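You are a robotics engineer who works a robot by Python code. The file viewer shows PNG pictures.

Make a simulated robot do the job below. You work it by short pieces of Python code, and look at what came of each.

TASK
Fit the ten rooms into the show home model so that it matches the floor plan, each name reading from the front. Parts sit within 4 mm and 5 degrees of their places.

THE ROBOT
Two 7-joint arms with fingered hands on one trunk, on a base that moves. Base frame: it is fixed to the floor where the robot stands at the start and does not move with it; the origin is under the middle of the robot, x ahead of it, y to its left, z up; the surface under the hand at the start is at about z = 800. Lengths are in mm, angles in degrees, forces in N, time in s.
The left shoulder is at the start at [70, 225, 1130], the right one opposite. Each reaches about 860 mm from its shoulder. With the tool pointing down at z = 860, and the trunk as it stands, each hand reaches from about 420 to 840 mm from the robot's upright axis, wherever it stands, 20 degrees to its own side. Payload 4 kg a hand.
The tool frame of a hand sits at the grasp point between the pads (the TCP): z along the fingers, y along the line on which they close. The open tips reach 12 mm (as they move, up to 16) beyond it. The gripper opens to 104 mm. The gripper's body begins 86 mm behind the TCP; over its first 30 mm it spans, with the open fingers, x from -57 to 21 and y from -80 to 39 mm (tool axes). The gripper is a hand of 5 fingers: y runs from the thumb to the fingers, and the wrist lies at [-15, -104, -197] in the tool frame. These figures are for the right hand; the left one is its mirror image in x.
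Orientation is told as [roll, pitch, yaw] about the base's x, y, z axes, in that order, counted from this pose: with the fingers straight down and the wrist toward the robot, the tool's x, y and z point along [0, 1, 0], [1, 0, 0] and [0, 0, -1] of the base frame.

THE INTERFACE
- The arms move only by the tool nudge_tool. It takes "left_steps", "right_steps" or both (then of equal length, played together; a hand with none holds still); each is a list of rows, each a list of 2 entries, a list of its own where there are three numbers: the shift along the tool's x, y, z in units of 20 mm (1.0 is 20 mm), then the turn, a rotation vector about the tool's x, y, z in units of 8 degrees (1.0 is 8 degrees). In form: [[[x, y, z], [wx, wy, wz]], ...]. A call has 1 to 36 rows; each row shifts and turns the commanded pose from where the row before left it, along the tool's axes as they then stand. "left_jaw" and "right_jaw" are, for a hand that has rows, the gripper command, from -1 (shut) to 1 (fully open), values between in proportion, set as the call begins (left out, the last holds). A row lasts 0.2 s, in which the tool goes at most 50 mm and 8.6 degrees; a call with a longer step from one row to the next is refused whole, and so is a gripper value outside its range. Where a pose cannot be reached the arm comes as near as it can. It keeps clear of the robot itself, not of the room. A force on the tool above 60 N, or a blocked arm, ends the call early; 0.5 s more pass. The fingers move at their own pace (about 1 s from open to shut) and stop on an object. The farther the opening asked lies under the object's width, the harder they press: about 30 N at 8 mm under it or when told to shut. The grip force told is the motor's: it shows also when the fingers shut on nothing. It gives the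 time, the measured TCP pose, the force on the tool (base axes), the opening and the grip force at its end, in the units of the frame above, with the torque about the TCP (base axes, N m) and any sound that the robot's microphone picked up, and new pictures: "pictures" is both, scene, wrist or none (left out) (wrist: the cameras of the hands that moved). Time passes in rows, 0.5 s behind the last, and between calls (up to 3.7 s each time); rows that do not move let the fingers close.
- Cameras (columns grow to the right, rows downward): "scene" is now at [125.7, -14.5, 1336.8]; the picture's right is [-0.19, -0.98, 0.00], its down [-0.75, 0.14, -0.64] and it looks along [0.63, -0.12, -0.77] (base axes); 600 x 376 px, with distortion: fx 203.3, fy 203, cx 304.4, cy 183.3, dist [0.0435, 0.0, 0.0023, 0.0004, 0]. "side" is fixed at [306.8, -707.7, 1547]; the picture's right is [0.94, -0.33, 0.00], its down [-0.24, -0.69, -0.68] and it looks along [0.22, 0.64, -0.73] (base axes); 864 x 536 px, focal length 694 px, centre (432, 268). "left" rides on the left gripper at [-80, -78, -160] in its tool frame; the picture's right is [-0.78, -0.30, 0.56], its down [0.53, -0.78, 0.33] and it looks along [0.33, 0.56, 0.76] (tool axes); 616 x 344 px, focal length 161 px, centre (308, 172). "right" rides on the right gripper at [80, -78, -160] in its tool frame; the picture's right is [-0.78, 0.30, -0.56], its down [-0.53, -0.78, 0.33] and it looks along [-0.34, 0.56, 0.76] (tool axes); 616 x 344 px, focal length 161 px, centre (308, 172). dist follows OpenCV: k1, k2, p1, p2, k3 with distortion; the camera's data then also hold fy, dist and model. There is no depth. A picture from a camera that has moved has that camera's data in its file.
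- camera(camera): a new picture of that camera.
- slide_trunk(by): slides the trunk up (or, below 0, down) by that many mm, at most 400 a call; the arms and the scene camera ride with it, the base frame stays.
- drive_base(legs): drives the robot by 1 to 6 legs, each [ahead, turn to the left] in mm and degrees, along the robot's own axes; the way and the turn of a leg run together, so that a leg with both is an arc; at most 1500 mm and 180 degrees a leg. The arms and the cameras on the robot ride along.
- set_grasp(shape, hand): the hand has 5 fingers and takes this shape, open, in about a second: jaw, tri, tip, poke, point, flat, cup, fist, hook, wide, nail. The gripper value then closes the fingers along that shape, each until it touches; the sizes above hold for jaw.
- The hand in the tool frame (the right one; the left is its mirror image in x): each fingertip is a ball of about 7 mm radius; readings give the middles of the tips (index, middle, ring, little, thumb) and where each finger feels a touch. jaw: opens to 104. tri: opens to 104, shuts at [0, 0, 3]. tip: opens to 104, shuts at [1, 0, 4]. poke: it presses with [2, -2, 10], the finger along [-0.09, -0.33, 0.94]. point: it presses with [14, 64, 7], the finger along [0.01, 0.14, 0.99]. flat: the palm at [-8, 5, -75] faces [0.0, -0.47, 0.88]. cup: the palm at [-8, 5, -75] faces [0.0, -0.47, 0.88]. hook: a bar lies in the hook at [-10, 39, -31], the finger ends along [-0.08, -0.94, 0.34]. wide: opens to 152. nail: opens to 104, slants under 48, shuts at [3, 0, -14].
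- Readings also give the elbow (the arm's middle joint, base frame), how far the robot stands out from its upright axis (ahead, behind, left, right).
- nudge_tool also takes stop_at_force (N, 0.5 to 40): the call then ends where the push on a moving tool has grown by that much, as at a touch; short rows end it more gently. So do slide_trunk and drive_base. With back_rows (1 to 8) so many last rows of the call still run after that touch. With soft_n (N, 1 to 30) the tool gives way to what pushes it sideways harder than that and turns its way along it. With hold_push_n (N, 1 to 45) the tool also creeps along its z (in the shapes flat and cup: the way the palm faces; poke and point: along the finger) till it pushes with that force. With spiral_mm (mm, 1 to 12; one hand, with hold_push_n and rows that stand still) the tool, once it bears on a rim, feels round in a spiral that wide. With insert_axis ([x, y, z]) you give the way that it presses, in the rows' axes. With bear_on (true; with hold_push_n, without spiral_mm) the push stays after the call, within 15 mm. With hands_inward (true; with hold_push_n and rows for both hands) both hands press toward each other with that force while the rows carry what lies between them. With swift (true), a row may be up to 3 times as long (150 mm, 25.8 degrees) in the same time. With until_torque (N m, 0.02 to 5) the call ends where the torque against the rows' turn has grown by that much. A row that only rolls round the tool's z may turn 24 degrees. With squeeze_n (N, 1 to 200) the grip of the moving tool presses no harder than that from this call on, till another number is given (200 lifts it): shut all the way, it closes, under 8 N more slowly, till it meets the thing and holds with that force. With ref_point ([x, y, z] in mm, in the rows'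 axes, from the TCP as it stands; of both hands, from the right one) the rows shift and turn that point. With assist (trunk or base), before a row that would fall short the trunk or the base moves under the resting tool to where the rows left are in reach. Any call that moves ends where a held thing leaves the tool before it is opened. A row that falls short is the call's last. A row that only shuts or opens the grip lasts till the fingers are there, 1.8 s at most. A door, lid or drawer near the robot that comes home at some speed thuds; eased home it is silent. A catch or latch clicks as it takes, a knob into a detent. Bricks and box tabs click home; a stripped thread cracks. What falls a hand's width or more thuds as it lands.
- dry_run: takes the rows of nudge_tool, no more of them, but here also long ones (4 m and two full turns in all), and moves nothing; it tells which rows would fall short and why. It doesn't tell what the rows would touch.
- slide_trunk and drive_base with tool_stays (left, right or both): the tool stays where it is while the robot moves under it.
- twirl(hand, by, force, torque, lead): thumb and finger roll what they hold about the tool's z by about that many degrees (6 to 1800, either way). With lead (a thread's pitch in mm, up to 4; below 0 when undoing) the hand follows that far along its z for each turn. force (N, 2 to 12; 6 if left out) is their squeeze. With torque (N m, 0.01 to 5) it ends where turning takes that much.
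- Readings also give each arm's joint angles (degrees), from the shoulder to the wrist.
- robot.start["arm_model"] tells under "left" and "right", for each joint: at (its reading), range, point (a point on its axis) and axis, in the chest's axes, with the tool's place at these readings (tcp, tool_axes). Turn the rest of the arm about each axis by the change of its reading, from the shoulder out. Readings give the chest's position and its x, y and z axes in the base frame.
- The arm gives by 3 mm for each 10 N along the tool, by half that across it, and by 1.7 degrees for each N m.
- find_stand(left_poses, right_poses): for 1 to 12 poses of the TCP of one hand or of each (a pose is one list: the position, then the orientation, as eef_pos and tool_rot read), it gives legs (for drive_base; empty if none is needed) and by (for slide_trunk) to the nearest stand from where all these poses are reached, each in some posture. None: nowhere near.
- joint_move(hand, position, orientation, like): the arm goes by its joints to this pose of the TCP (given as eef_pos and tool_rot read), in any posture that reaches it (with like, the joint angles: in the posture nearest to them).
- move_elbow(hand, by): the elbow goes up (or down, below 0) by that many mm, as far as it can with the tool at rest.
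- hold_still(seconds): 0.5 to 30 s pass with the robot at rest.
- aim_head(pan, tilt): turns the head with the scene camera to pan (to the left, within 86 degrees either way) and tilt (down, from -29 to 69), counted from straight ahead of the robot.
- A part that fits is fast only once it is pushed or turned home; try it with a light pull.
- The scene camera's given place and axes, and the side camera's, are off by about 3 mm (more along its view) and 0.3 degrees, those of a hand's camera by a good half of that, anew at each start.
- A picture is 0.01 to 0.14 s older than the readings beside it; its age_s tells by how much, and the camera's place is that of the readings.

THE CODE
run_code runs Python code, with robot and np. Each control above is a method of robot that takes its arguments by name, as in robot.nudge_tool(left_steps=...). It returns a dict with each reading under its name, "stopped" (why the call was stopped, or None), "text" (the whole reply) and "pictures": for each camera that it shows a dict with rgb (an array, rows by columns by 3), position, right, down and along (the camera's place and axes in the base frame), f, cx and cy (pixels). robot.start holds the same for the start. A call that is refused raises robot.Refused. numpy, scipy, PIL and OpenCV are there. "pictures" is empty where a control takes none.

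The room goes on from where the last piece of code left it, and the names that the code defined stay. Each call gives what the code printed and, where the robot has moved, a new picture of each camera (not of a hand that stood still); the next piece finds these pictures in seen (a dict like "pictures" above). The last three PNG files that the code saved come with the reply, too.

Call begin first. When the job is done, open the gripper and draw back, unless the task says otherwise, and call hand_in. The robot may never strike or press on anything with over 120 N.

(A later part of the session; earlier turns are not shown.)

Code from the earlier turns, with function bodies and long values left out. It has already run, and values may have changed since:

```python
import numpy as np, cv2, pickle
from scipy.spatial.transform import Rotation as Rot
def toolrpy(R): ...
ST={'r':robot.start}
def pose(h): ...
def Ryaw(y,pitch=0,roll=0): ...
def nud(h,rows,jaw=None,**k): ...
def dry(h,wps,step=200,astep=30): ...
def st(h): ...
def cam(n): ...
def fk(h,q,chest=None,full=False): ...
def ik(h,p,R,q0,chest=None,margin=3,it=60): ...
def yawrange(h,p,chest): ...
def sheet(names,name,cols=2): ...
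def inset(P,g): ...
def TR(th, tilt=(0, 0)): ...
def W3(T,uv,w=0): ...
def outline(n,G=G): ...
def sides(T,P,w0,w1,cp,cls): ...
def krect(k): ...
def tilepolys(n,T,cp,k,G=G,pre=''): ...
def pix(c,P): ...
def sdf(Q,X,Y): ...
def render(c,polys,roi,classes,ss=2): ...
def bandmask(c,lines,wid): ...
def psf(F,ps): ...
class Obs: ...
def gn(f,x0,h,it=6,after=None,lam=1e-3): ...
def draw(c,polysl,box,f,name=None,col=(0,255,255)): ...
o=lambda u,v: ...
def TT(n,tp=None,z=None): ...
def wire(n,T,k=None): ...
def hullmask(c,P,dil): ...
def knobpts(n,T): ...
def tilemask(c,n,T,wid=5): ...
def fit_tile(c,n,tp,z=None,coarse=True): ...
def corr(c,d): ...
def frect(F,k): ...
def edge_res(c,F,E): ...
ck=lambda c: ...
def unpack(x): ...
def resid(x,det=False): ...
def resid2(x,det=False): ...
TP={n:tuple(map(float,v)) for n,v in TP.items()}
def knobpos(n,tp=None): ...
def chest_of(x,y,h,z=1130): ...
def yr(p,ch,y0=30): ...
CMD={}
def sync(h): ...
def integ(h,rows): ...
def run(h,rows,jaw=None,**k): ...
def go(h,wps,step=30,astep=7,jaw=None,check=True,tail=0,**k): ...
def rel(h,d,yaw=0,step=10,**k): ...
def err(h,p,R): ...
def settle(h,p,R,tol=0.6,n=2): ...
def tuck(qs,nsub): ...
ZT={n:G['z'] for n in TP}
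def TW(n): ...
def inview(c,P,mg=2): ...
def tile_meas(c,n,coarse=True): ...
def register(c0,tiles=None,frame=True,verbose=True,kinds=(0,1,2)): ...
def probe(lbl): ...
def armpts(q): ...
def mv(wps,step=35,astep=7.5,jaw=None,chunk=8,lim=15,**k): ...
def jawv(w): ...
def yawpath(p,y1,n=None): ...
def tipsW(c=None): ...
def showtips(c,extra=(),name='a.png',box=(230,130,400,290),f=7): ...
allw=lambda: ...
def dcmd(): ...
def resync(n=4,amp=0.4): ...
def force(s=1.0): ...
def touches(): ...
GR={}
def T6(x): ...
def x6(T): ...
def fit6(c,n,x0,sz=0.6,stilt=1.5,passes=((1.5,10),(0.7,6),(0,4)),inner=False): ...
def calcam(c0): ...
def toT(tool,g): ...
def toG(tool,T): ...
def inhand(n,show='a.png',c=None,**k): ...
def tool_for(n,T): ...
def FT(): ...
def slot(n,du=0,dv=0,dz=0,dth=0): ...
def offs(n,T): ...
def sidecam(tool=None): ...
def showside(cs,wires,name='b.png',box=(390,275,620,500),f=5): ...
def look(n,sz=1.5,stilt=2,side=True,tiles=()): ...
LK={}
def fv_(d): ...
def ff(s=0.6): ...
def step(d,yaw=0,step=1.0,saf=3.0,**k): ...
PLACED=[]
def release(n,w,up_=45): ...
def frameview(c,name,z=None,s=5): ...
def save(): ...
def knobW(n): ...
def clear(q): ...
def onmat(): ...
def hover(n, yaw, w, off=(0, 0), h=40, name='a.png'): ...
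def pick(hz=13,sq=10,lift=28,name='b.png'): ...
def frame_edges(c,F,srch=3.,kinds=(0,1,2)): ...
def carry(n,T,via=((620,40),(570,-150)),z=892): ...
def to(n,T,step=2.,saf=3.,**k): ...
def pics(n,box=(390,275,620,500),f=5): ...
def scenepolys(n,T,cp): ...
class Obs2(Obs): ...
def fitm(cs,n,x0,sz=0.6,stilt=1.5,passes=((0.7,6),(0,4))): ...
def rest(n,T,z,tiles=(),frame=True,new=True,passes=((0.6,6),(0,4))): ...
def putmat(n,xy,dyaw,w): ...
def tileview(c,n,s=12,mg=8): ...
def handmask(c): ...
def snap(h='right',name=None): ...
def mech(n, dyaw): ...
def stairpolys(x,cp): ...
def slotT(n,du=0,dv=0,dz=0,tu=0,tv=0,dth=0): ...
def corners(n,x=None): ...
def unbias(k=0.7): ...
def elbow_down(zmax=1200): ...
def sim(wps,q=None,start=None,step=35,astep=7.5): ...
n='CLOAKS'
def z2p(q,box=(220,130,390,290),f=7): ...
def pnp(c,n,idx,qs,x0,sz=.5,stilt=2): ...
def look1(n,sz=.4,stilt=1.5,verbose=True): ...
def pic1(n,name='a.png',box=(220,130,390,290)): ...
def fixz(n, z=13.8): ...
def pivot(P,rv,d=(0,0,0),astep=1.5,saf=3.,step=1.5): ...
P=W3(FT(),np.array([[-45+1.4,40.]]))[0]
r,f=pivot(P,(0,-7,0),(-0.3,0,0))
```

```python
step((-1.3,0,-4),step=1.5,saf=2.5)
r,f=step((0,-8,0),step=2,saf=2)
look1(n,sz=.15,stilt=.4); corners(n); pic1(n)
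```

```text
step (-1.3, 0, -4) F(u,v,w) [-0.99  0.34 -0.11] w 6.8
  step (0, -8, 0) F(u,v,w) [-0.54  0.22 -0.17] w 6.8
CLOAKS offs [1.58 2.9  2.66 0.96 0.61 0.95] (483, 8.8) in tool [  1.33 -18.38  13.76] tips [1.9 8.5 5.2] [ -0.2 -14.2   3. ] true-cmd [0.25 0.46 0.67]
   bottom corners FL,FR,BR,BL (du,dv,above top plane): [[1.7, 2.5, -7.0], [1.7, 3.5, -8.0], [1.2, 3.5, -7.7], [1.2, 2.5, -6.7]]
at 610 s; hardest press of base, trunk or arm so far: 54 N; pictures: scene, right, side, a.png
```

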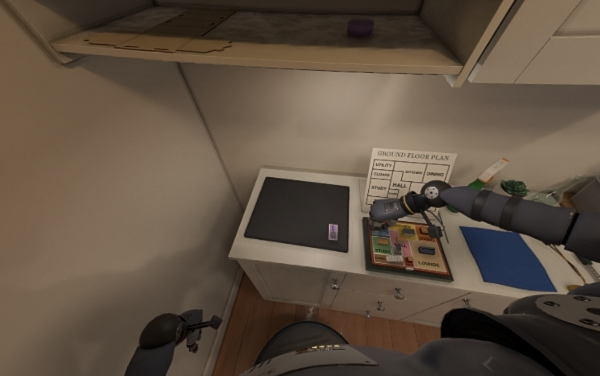

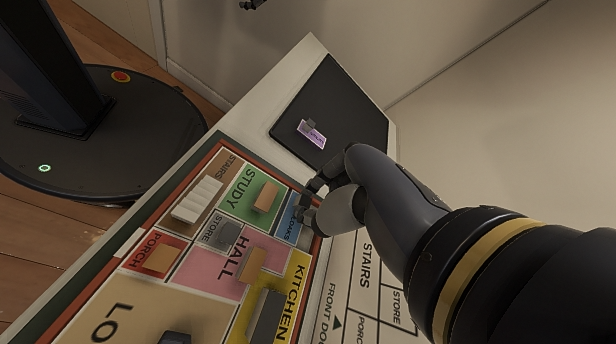

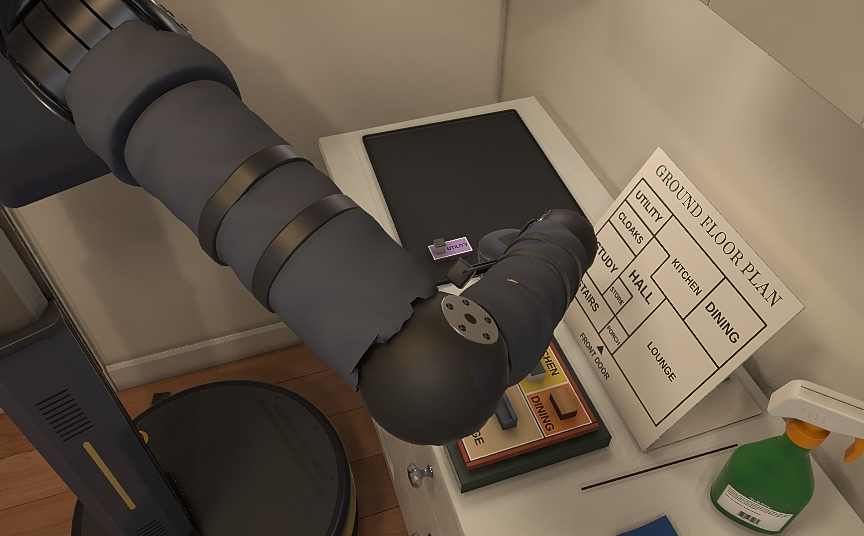

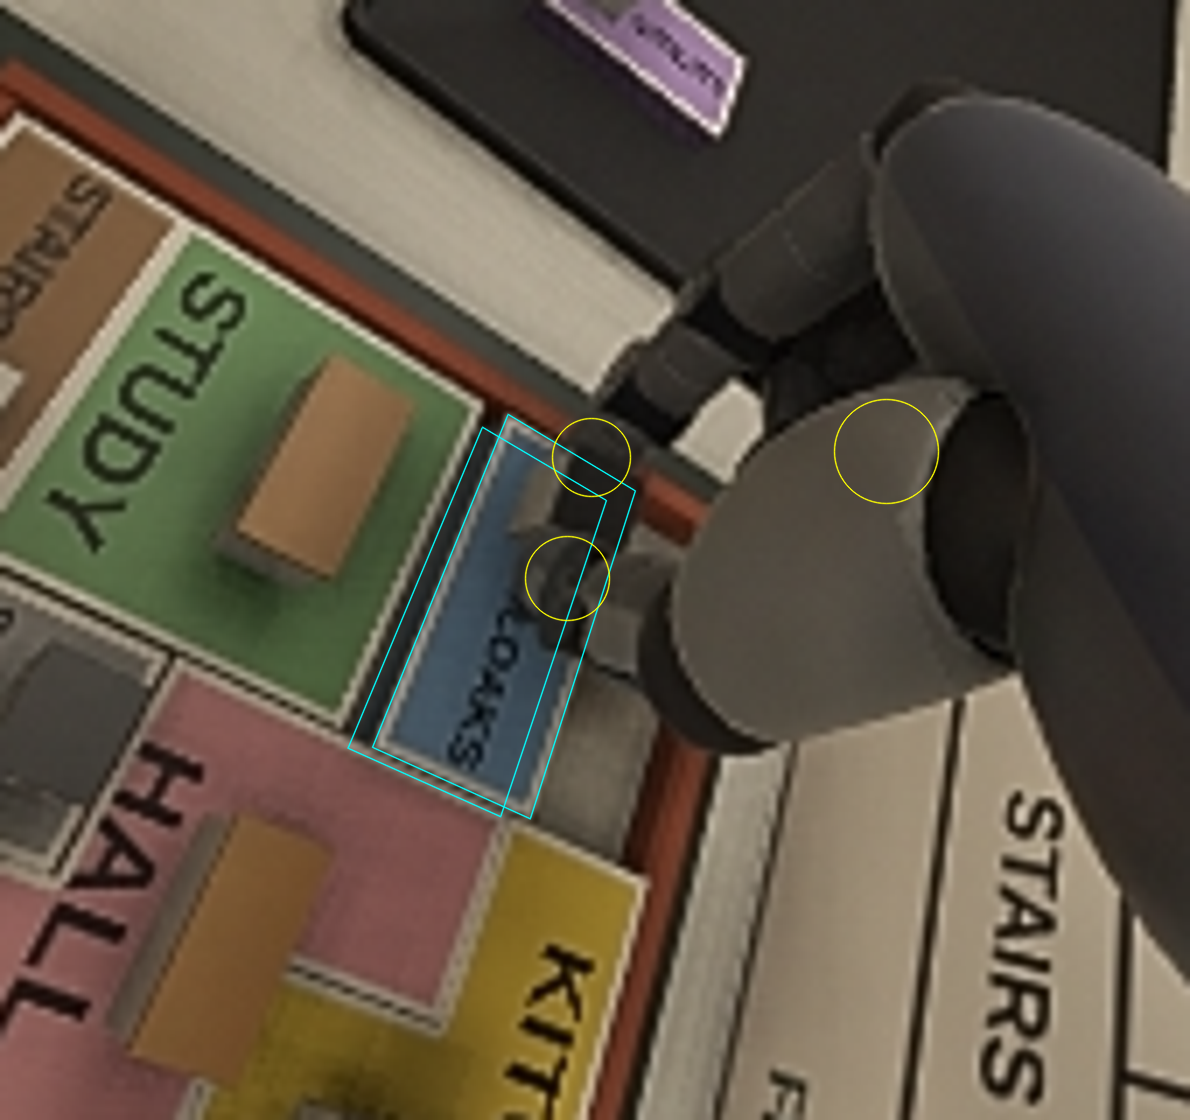

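```python
r,f=step((-0.3,-3.5,-1.3),yaw=-1.2,step=1.3,saf=2)
for i in range(4):
    if f[2]>0.7: break
    r,f=step((0,0,-0.9),saf=2)
for i in range(4):
    if f[1]>1.4: break
    r,f=step((0,-0.9,0),saf=2)
look1(n,sz=.15,stilt=.4); corners(n); pic1(n)
```

```text
step (-0.3, -3.5, -1.3) F(u,v,w) [-0.18  0.63 -0.08] w 6.8
  step (0, 0, -0.9) F(u,v,w) [0.46 0.56 0.33] w 6.8
  step (0, 0, -0.9) F(u,v,w) [0.15 1.36 0.49] w 6.8
  step (0, 0, -0.9) F(u,v,w) [0.12 1.14 0.9 ] w 6.8
  step (0, -0.9, 0) F(u,v,w) [-0.05  1.81  0.95] w 6.8
CLOAKS offs [ 1.27 -1.57 -0.76  0.55  0.83  0.81] (467, 10.3) in tool [  0.57 -18.26  13.73] tips [0.8 9.1 4.3] [ -0.3 -13.5   3.3] true-cmd [-0.13  0.34  1.21]
   bottom corners FL,FR,BR,BL (du,dv,above top plane): [[1.3, -1.7, -10.6], [1.3, -1.1, -11.4], [1.0, -1.1, -11.0], [1.0, -1.7, -10.1]]
at 615 s; hardest press of base, trunk or arm so far: 54 N; pictures: scene, right, side, a.png
```

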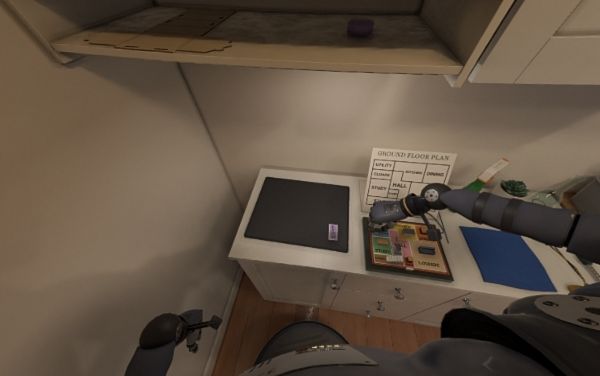

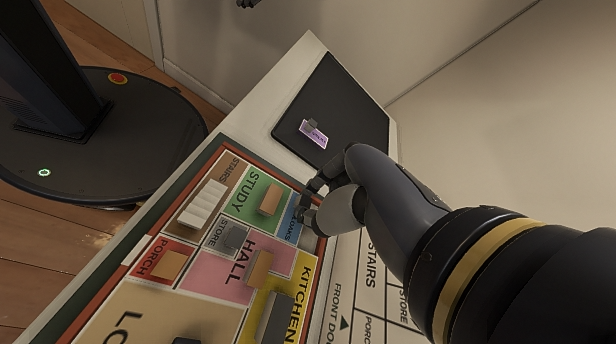

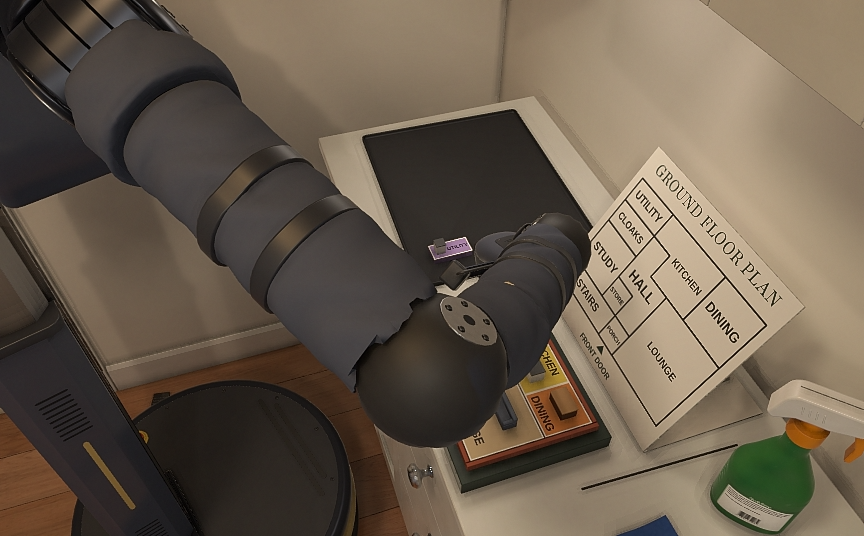

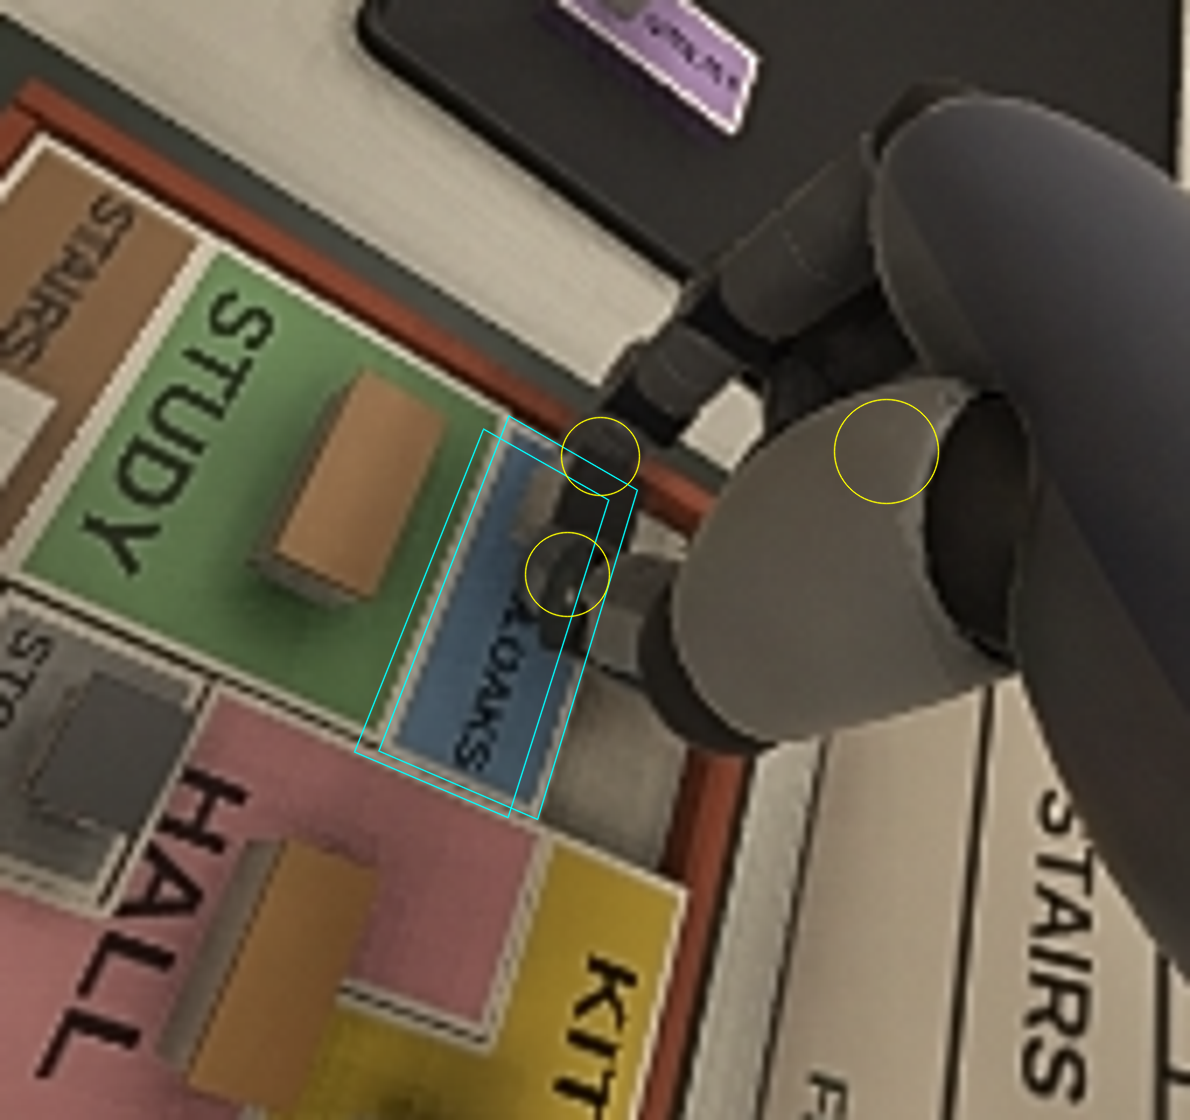

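```python
step((0,0.4,0))
T=release(n,25,up_=52); PLACED.append(n)
mv([((585,-215,900),Ryaw(45)),((590,-265,900),Ryaw(5))])
rest(n,slot(n,1,-1.3),FT()[0][2]); frameview(LK['c'],'b.png'); save(); st('right')
```

```text
step (0, 0.4, 0) F(u,v,w) [-0.24  1.08  0.85] w 6.8
released 25.4 [] [ 0.09 -0.13  0.11]
CLOAKS rests at [ 573.97 -195.93  833.61   -0.65    0.02   -0.22] offs [ 1.57 -1.73 -0.87  0.2   0.22  0.02] [(558, 11.9)]
right pos [587.5, -263.8, 901.8] rot [0.3, -0.3, 5.0] F [-0.1, -0.1, 0.7] w 25.3 gf 0.1 q [22.9, 91.1, -63.9, 127.0, 17.8, -44.6, 86.0] elb [345.5, -505.4, 1271.6]
at 625 s; hardest press of base, trunk or arm so far: 54 N; pictures: scene, right, side, b.png
```

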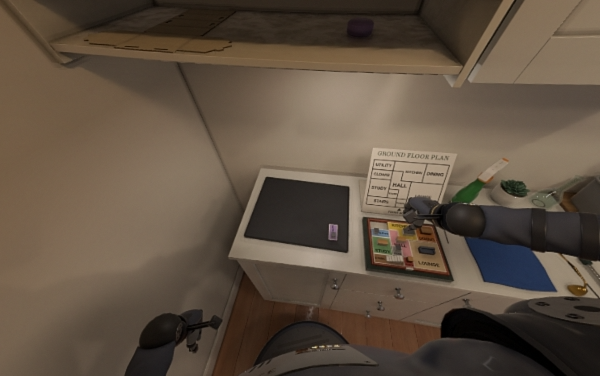

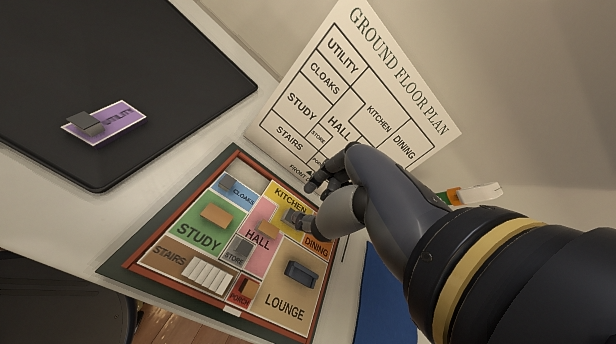

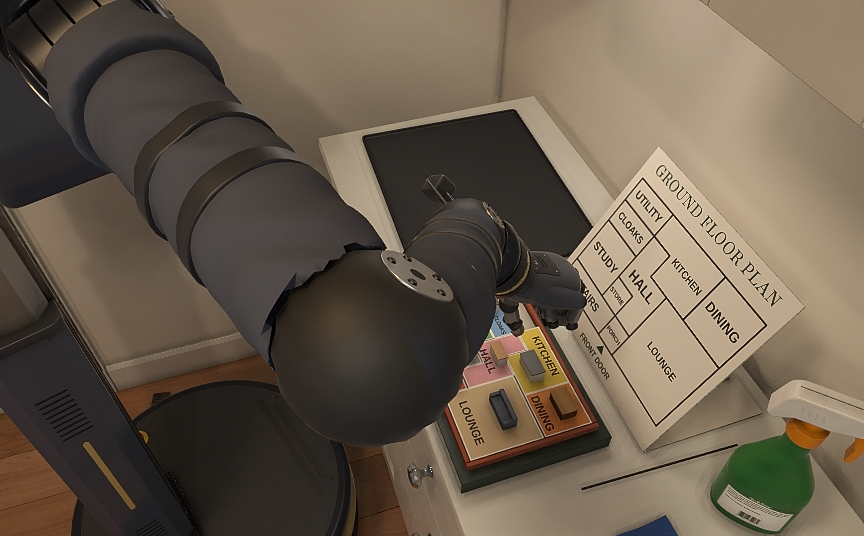

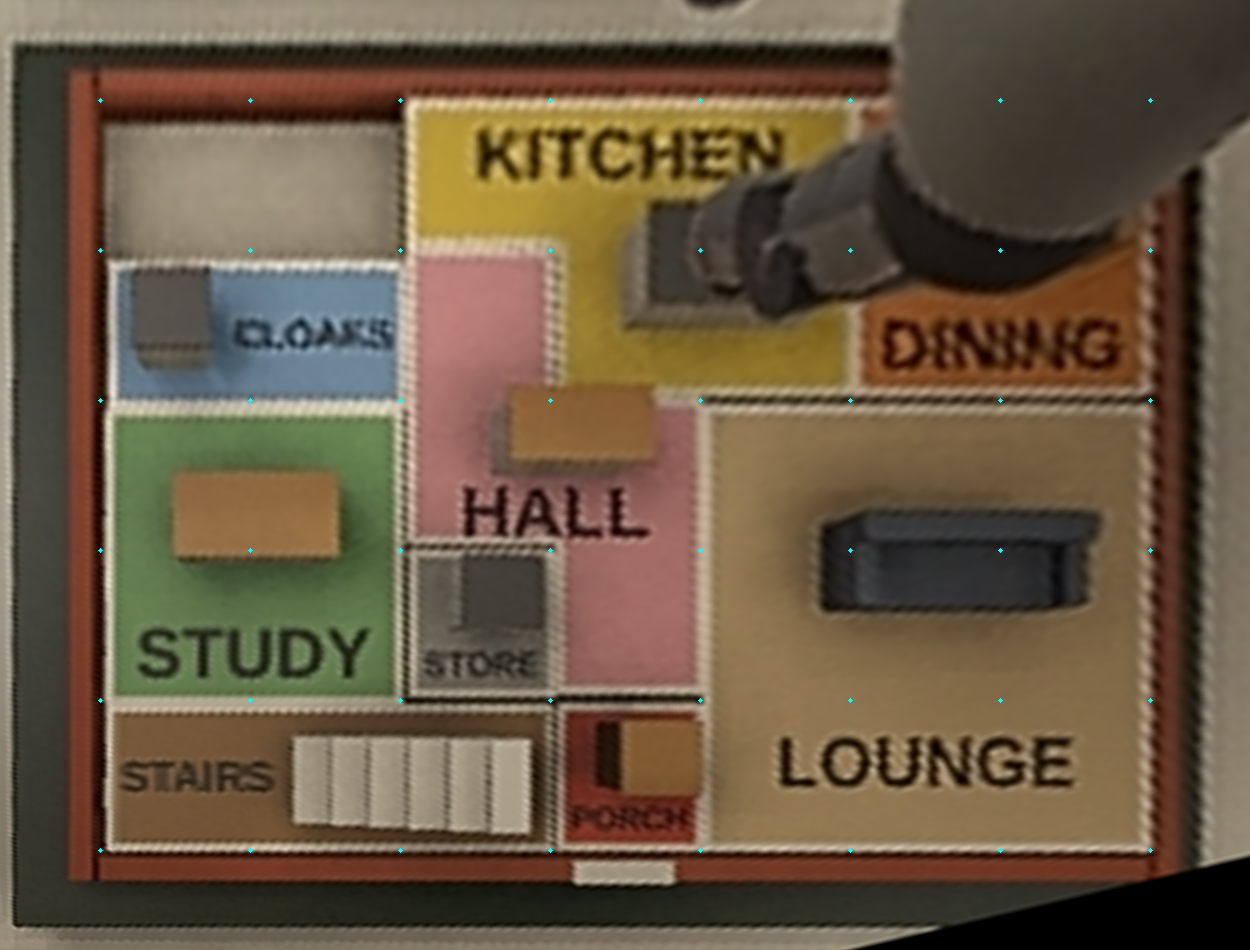

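```python
n='UTILITY'
mv([((575,-130,900),Ryaw(20))],jaw=jawv(31)); st('right'); elbow_down(1150)
mv([((560,-45,895),Ryaw(90))]); st('right'); elbow_down(1150)
c=register(snap(),[],False,verbose=False); x,e,ob=fit_tile(c,n,TP[n],ZT[n]); print(x-TP[n],e,ob.n)
mv([((556,-38,890),Ryaw(135))]); st('right'); elbow_down(1150)
print(clear(ST['r']['right_joint angles']))
print(hover(n,TP[n][2]+90,31,off=(-0.5,1.8)))
```

```text
right pos [575.7, -131.6, 897.2] rot [-0.2, -0.2, 20.2] F [-0.6, -0.1, 0.2] w 29.9 gf 0.0 q [29.9, 71.1, -65.1, 129.3, 19.5, -58.8, 69.4] elb [392.1, -465.5, 1177.0]
elbow [376.7, -467.0, 1157.8] (106, 'stand')
NOTE off [ 2.2 -0.5 -5.3] [-0.2  0.5 -0.2]
right pos [557.8, -44.5, 900.3] rot [-0.5, -0.2, 90.2] F [-0.3, -0.1, 0.4] w 29.9 gf 0.0 q [41.1, 60.4, -65.0, 113.4, 80.0, -48.3, -31.3] elb [436.7, -421.2, 1149.9]
[-0.09  0.44  0.12] 12.020588814207017 292
right pos [554.7, -36.8, 893.0] rot [-0.3, 0.1, 135.2] F [0.4, 0.0, -0.3] w 30.0 gf 0.2 q [49.7, 48.2, -68.1, 97.0, 99.7, -74.5, -80.1] elb [479.1, -361.2, 1134.9]
(106, 'stand')
bias [-1.4   1.5   3.22]
reg [0. 0. 0. 0. 0. 0.] {} edges 0 
   true tcp [551.62 -36.14 851.93] [  0.04  -0.16 179.78] minus read [ 0. -0.  0.]
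UTILITY moved by [ 0.61 -0.35  0.02] rms 9.4 451
right pos [550.7, -36.9, 852.6] rot [-0.2, -0.2, 179.7] F [-0.2, -0.4, 0.1] w 30.0 gf 0.0 q [54.7, 34.1, -76.8, 81.8, 95.6, -95.6, -117.3] elb [508.5, -284.3, 1122.1]
[ 0.61 -0.35  0.02]
at 638 s; hardest press of base, trunk or arm so far: 54 N; pictures: scene, right, side, a.png
```

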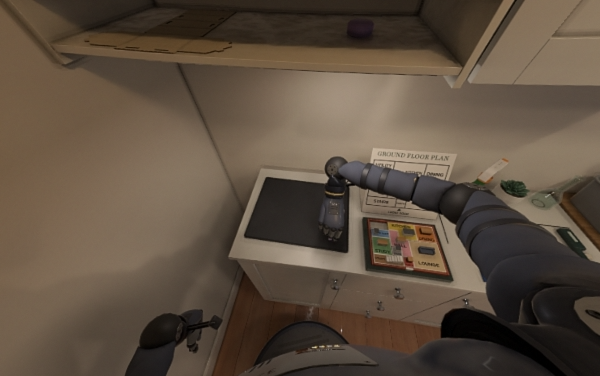

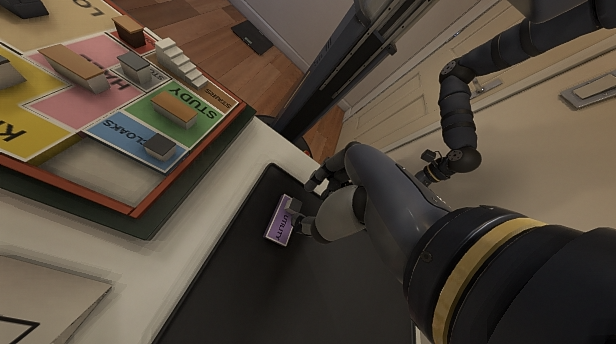

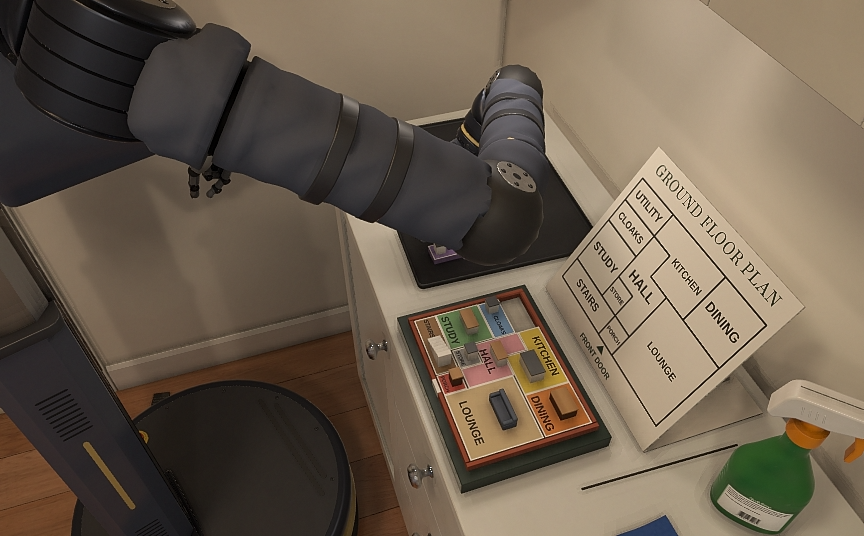

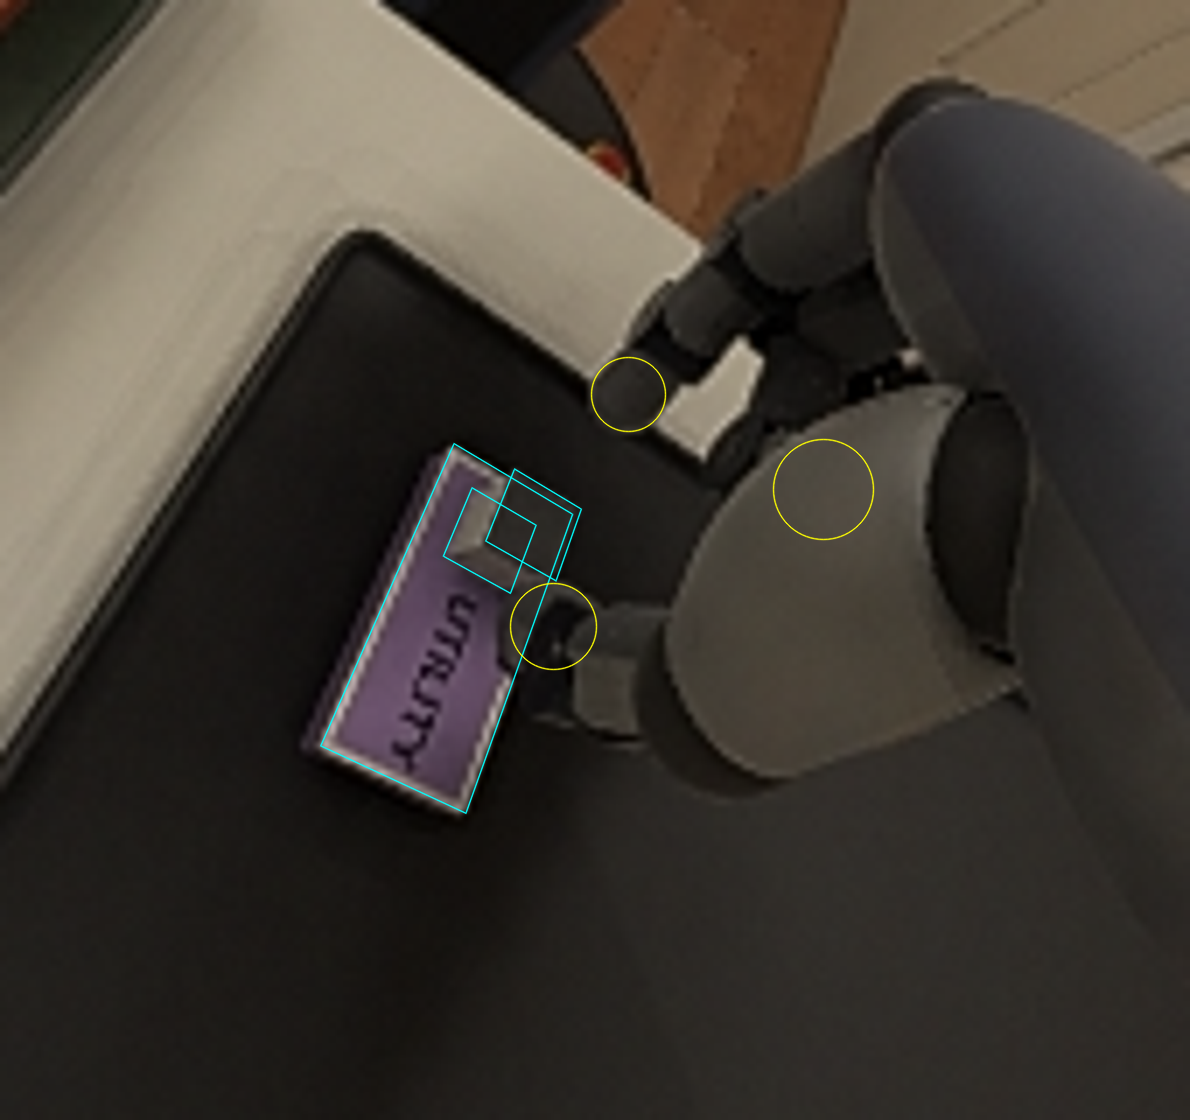

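```python
TP[n]=(TP[n][0]+0.3,TP[n][1]-0.6,TP[n][2])
print(pick(hz=13.5,sq=10))
T=slot(n,0,0,25); p1,R1=tool_for(n,T); print(p1,toolrpy(R1))
print(sim([((556,-40,892),Ryaw(135)),((580,-100,892),Ryaw(100)),((p1[0],p1[1],892),R1),(p1,R1),tool_for(n,slotT(n,-3,3,10.5,7,7))]))
print(sim([((556,-40,892),Ryaw(135)),((580,-100,892),Ryaw(100)),((p1[0],p1[1],892),R1),(p1,R1),tool_for(n,slotT(n,-3,3,10.5,12,7))]))
```

```text
right pos [552.1, -36.8, 827.4] rot [-0.2, -0.2, 179.7] F [-0.2, -0.1, 0.1] w 30.0 gf 0.2 q [52.9, 32.7, -77.4, 78.4, 93.9, -93.9, -119.7] elb [504.3, -280.5, 1111.3]
[ 0.02  0.09 -0.05] []
grip 11.5 10.3 [[0.8, 11.2, 4.1], [-7.8, -4.1, -55.1], [-25.1, -5.7, -63.5], [-36.4, -7.2, -69.0], [-0.6, -12.3, 2.2]] ['right_touch: [[1.4, 9.0, 4.5], -, -, -, [0.6, -5.5, 2.7]]']
inhand UTILITY change [-3.19  0.67  0.03  1.15  0.07 -0.03] now [566.3  -36.96 814.44  90.86   0.07  -0.03] rms 6.6 in tool [  0.58 -15.86  13.11]
weight [ 0.13  0.04 -0.06] ['right_touch: [[0.2, 8.0, 4.3], -, -, -, [0.8, -5.9, 3.2]]']
inhand UTILITY change [ 0.03 -0.04  0.1   0.03  0.17 -0.15] now [567.5  -36.6  840.49  90.9    0.24  -0.14] rms 9.8 in tool [  0.62 -15.89  13.01]
True
[ 606.94 -179.05  872.58] [ 0.23 -0.34 88.06]
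(array([ 26.,  74., -57.,  99., 118., -36., -82.]), (57, 'stand'), 0, 17)
(array([ 23.,  76., -57., 102., 117., -29., -84.]), (59, 'stand'), 0, 17)
at 646 s; hardest press of base, trunk or arm so far: 54 N; pictures: scene, right, side, b.png
```

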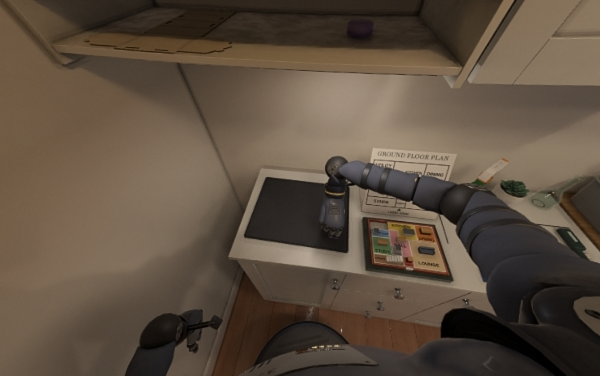

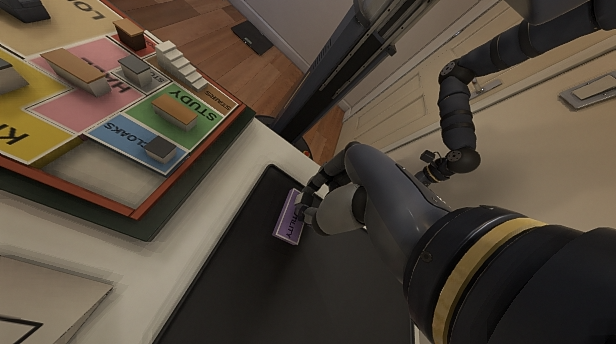

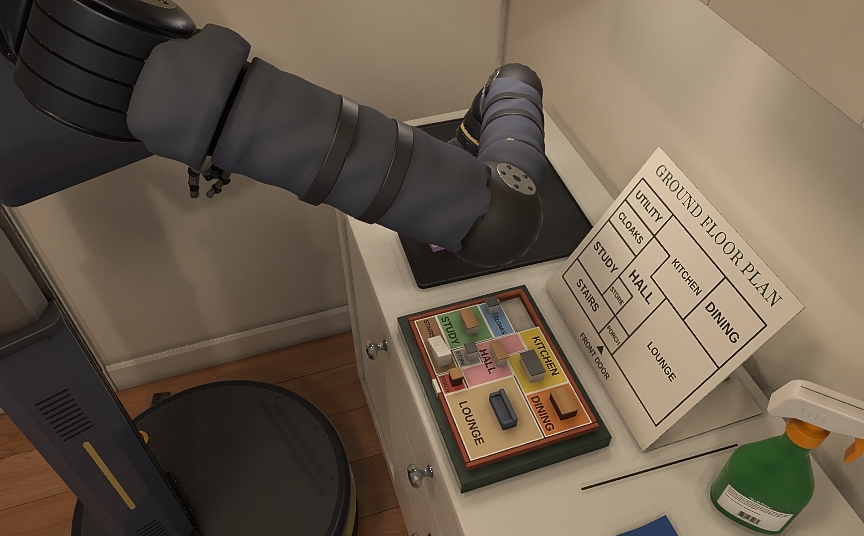

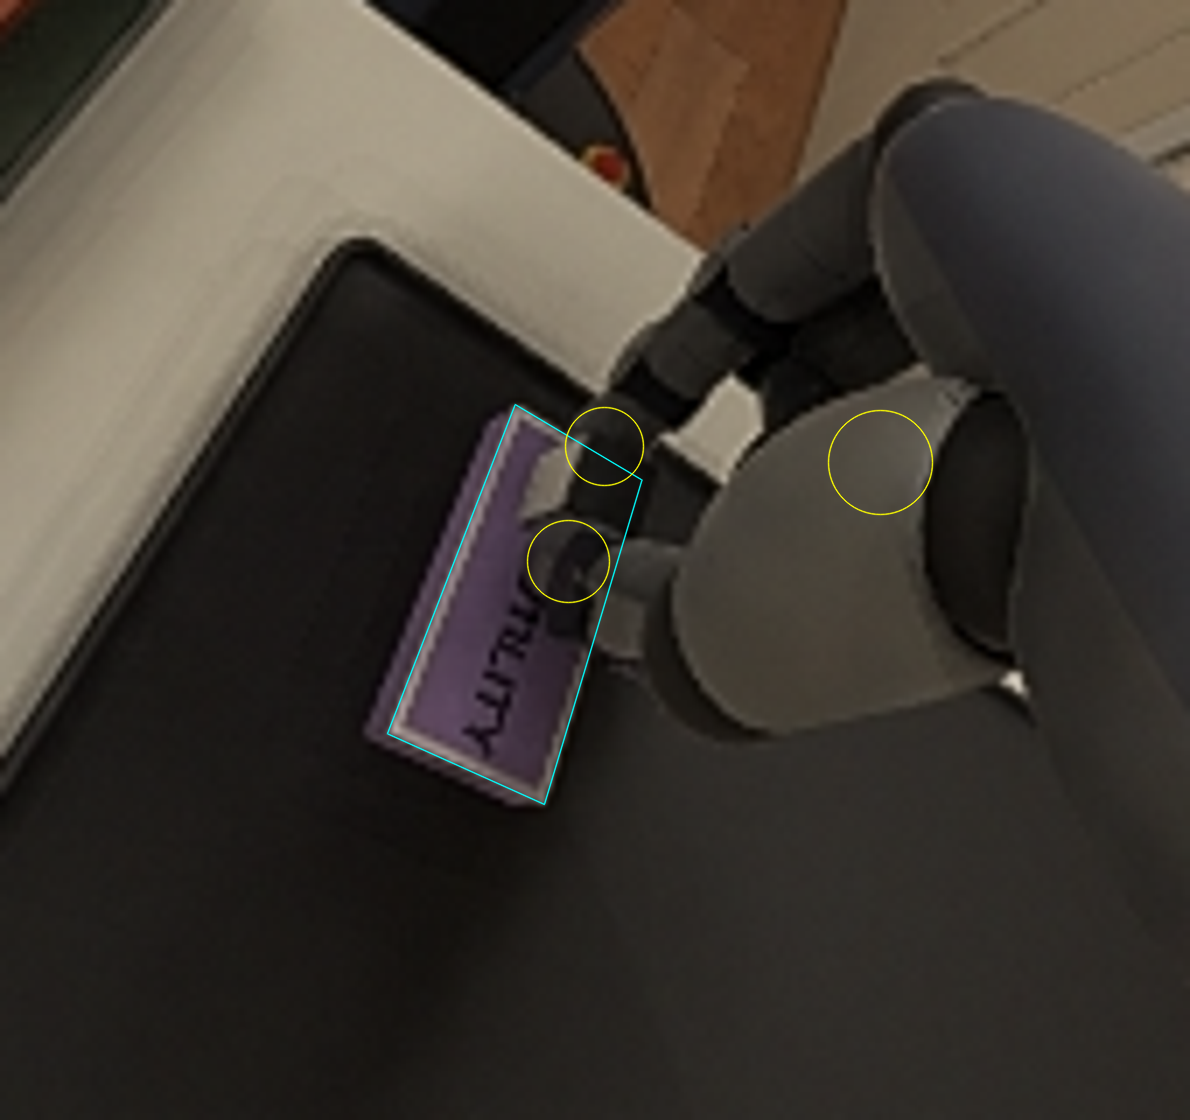

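```python
mv([((552,-37,892),None),((556,-42,892),Ryaw(135))]); elbow_down(1150)
carry(n,slot(n,-1,1,30),via=((580,-100),))
look1(n,sz=.2,stilt=.5); unbias(.7)
to(n,slot(n,0,0,20),step=3); look1(n,sz=.2,stilt=.5); corners(n); pic1(n); print(clear(ST['r']['right_joint angles']))
```

```text
bias [-0.38  0.23 -0.74]
right pos [607.2, -177.2, 877.5] rot [0.3, 0.0, 88.2] F [-1.0, -0.3, 0.0] w 11.1 gf 10.1 q [36.6, 72.5, -62.5, 99.3, 106.9, -46.7, -64.3] elb [400.1, -468.4, 1191.8]
UTILITY offs [-1.31  0.21 30.55  2.11 -0.56 -0.06] (473, 15.9) in tool [  0.83 -16.67  13.09] tips [ 2.4 11.2  4.1] [  1.4 -11.5   3. ] true-cmd [-0.18  0.9   1.33]
  F(u,v,w) [-0.07  0.06 -0.15] w 11.6
UTILITY offs [-0.01 -2.08 20.71 -7.   -0.37  0.55] (469, 19.3) in tool [  3.18 -16.37  12.93] tips [ 0.7 12.   3.1] [  1.8 -11.1   3.1] true-cmd [ 0.28 -0.44  0.57]
   bottom corners FL,FR,BR,BL (du,dv,above top plane): [[-1.7, 1.6, 11.1], [-2.1, -5.7, 10.6], [1.5, -5.9, 10.3], [1.9, 1.4, 10.9]]
(57, 'stand')
at 655 s; hardest press of base, trunk or arm so far: 54 N; pictures: scene, right, side, a.png
```

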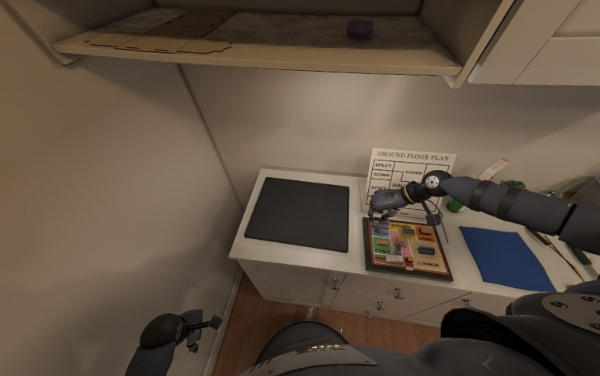

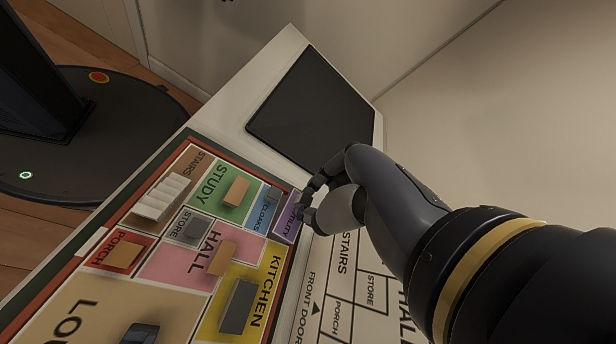

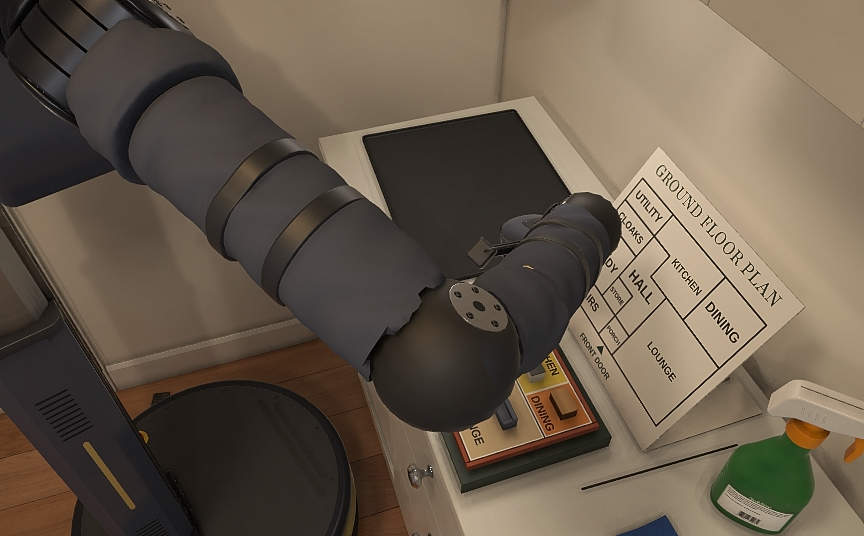

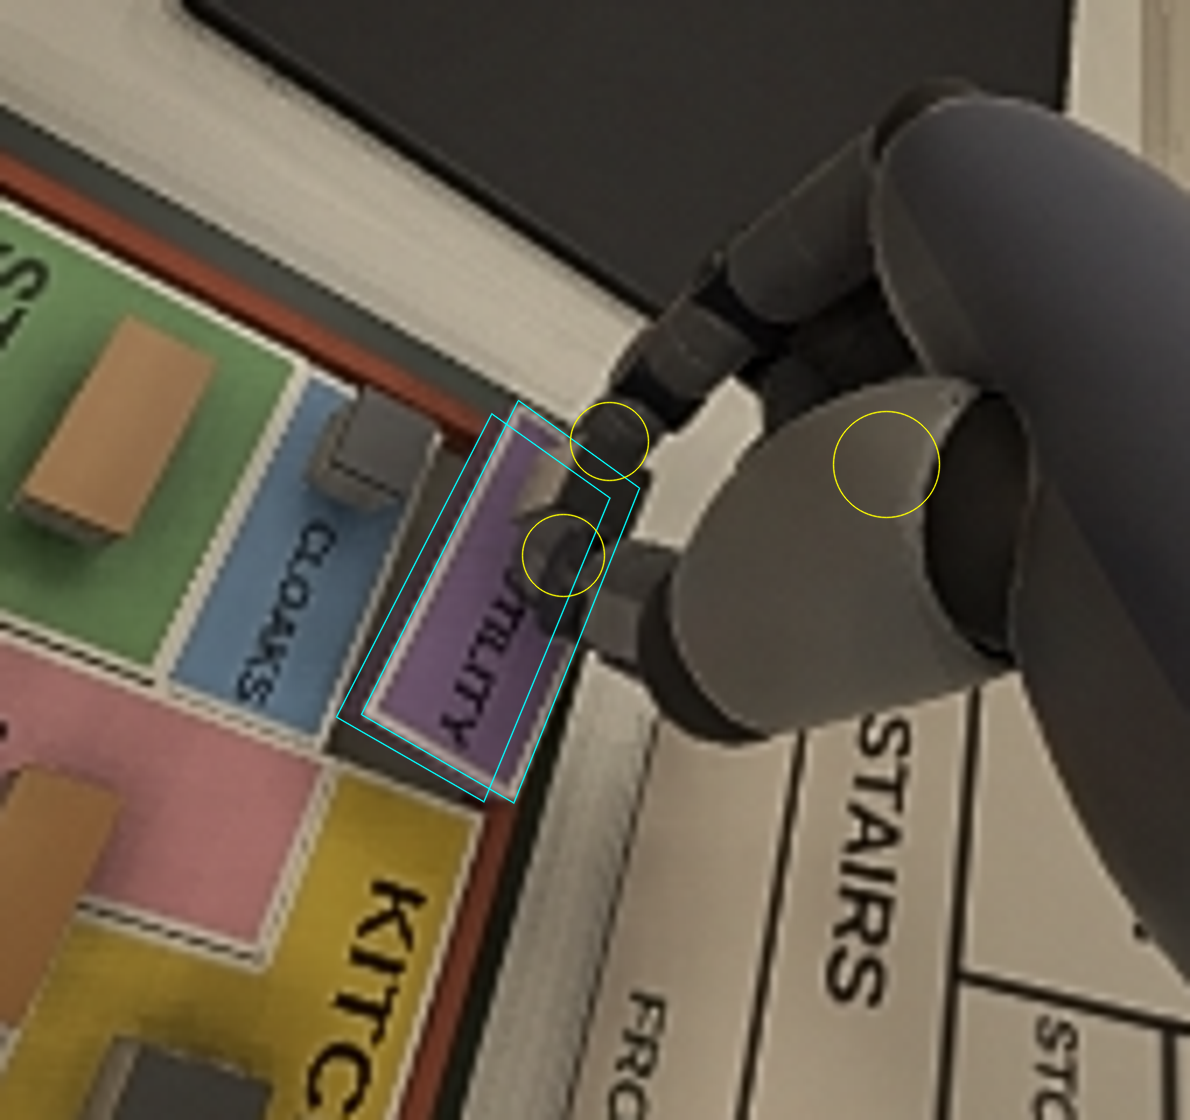

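```python
unbias(.6)
to(n,slotT(n,-2.5,1.5,20,11,5),step=3); look1(n,sz=.15,stilt=.4); corners(n); unbias(.5)
to(n,slotT(n,-2.5,1.5,16.5,11,5),step=2); look1(n,sz=.15,stilt=.4); corners(n); pic1(n); print(clear(ST['r']['right_joint angles']))
```

```text
F(u,v,w) [ 0.13 -0.32 -0.16] w 11.6
UTILITY offs [-1.58  2.43 19.43  2.4  10.23  6.28] (474, 15.3) in tool [  2.21 -16.47  12.95] tips [ 0.8 11.3  2.8] [  0.7 -12.7   3.1] true-cmd [ 0.03 -0.9  -0.7 ]
   bottom corners FL,FR,BR,BL (du,dv,above top plane): [[-2.0, 2.9, 10.0], [-2.4, 6.0, 3.9], [-3.3, 5.5, 9.3], [-2.9, 2.4, 15.4]]
  F(u,v,w) [-0.16  0.03 -0.26] w 11.6
UTILITY offs [-2.11  1.23 16.27 -0.05 10.81  4.98] (479, 13.7) in tool [  2.25 -16.5   12.89] tips [ 0.8 11.3  2.8] [  0.7 -12.7   3.1] true-cmd [-0.21 -0.34 -0.3 ]
   bottom corners FL,FR,BR,BL (du,dv,above top plane): [[-3.0, 3.1, 6.3], [-3.2, 3.6, 1.1], [-2.9, 3.1, 6.7], [-2.7, 2.6, 11.8]]
(66, 'stand')
at 660 s; hardest press of base, trunk or arm so far: 54 N; pictures: scene, right, side, a.png
```

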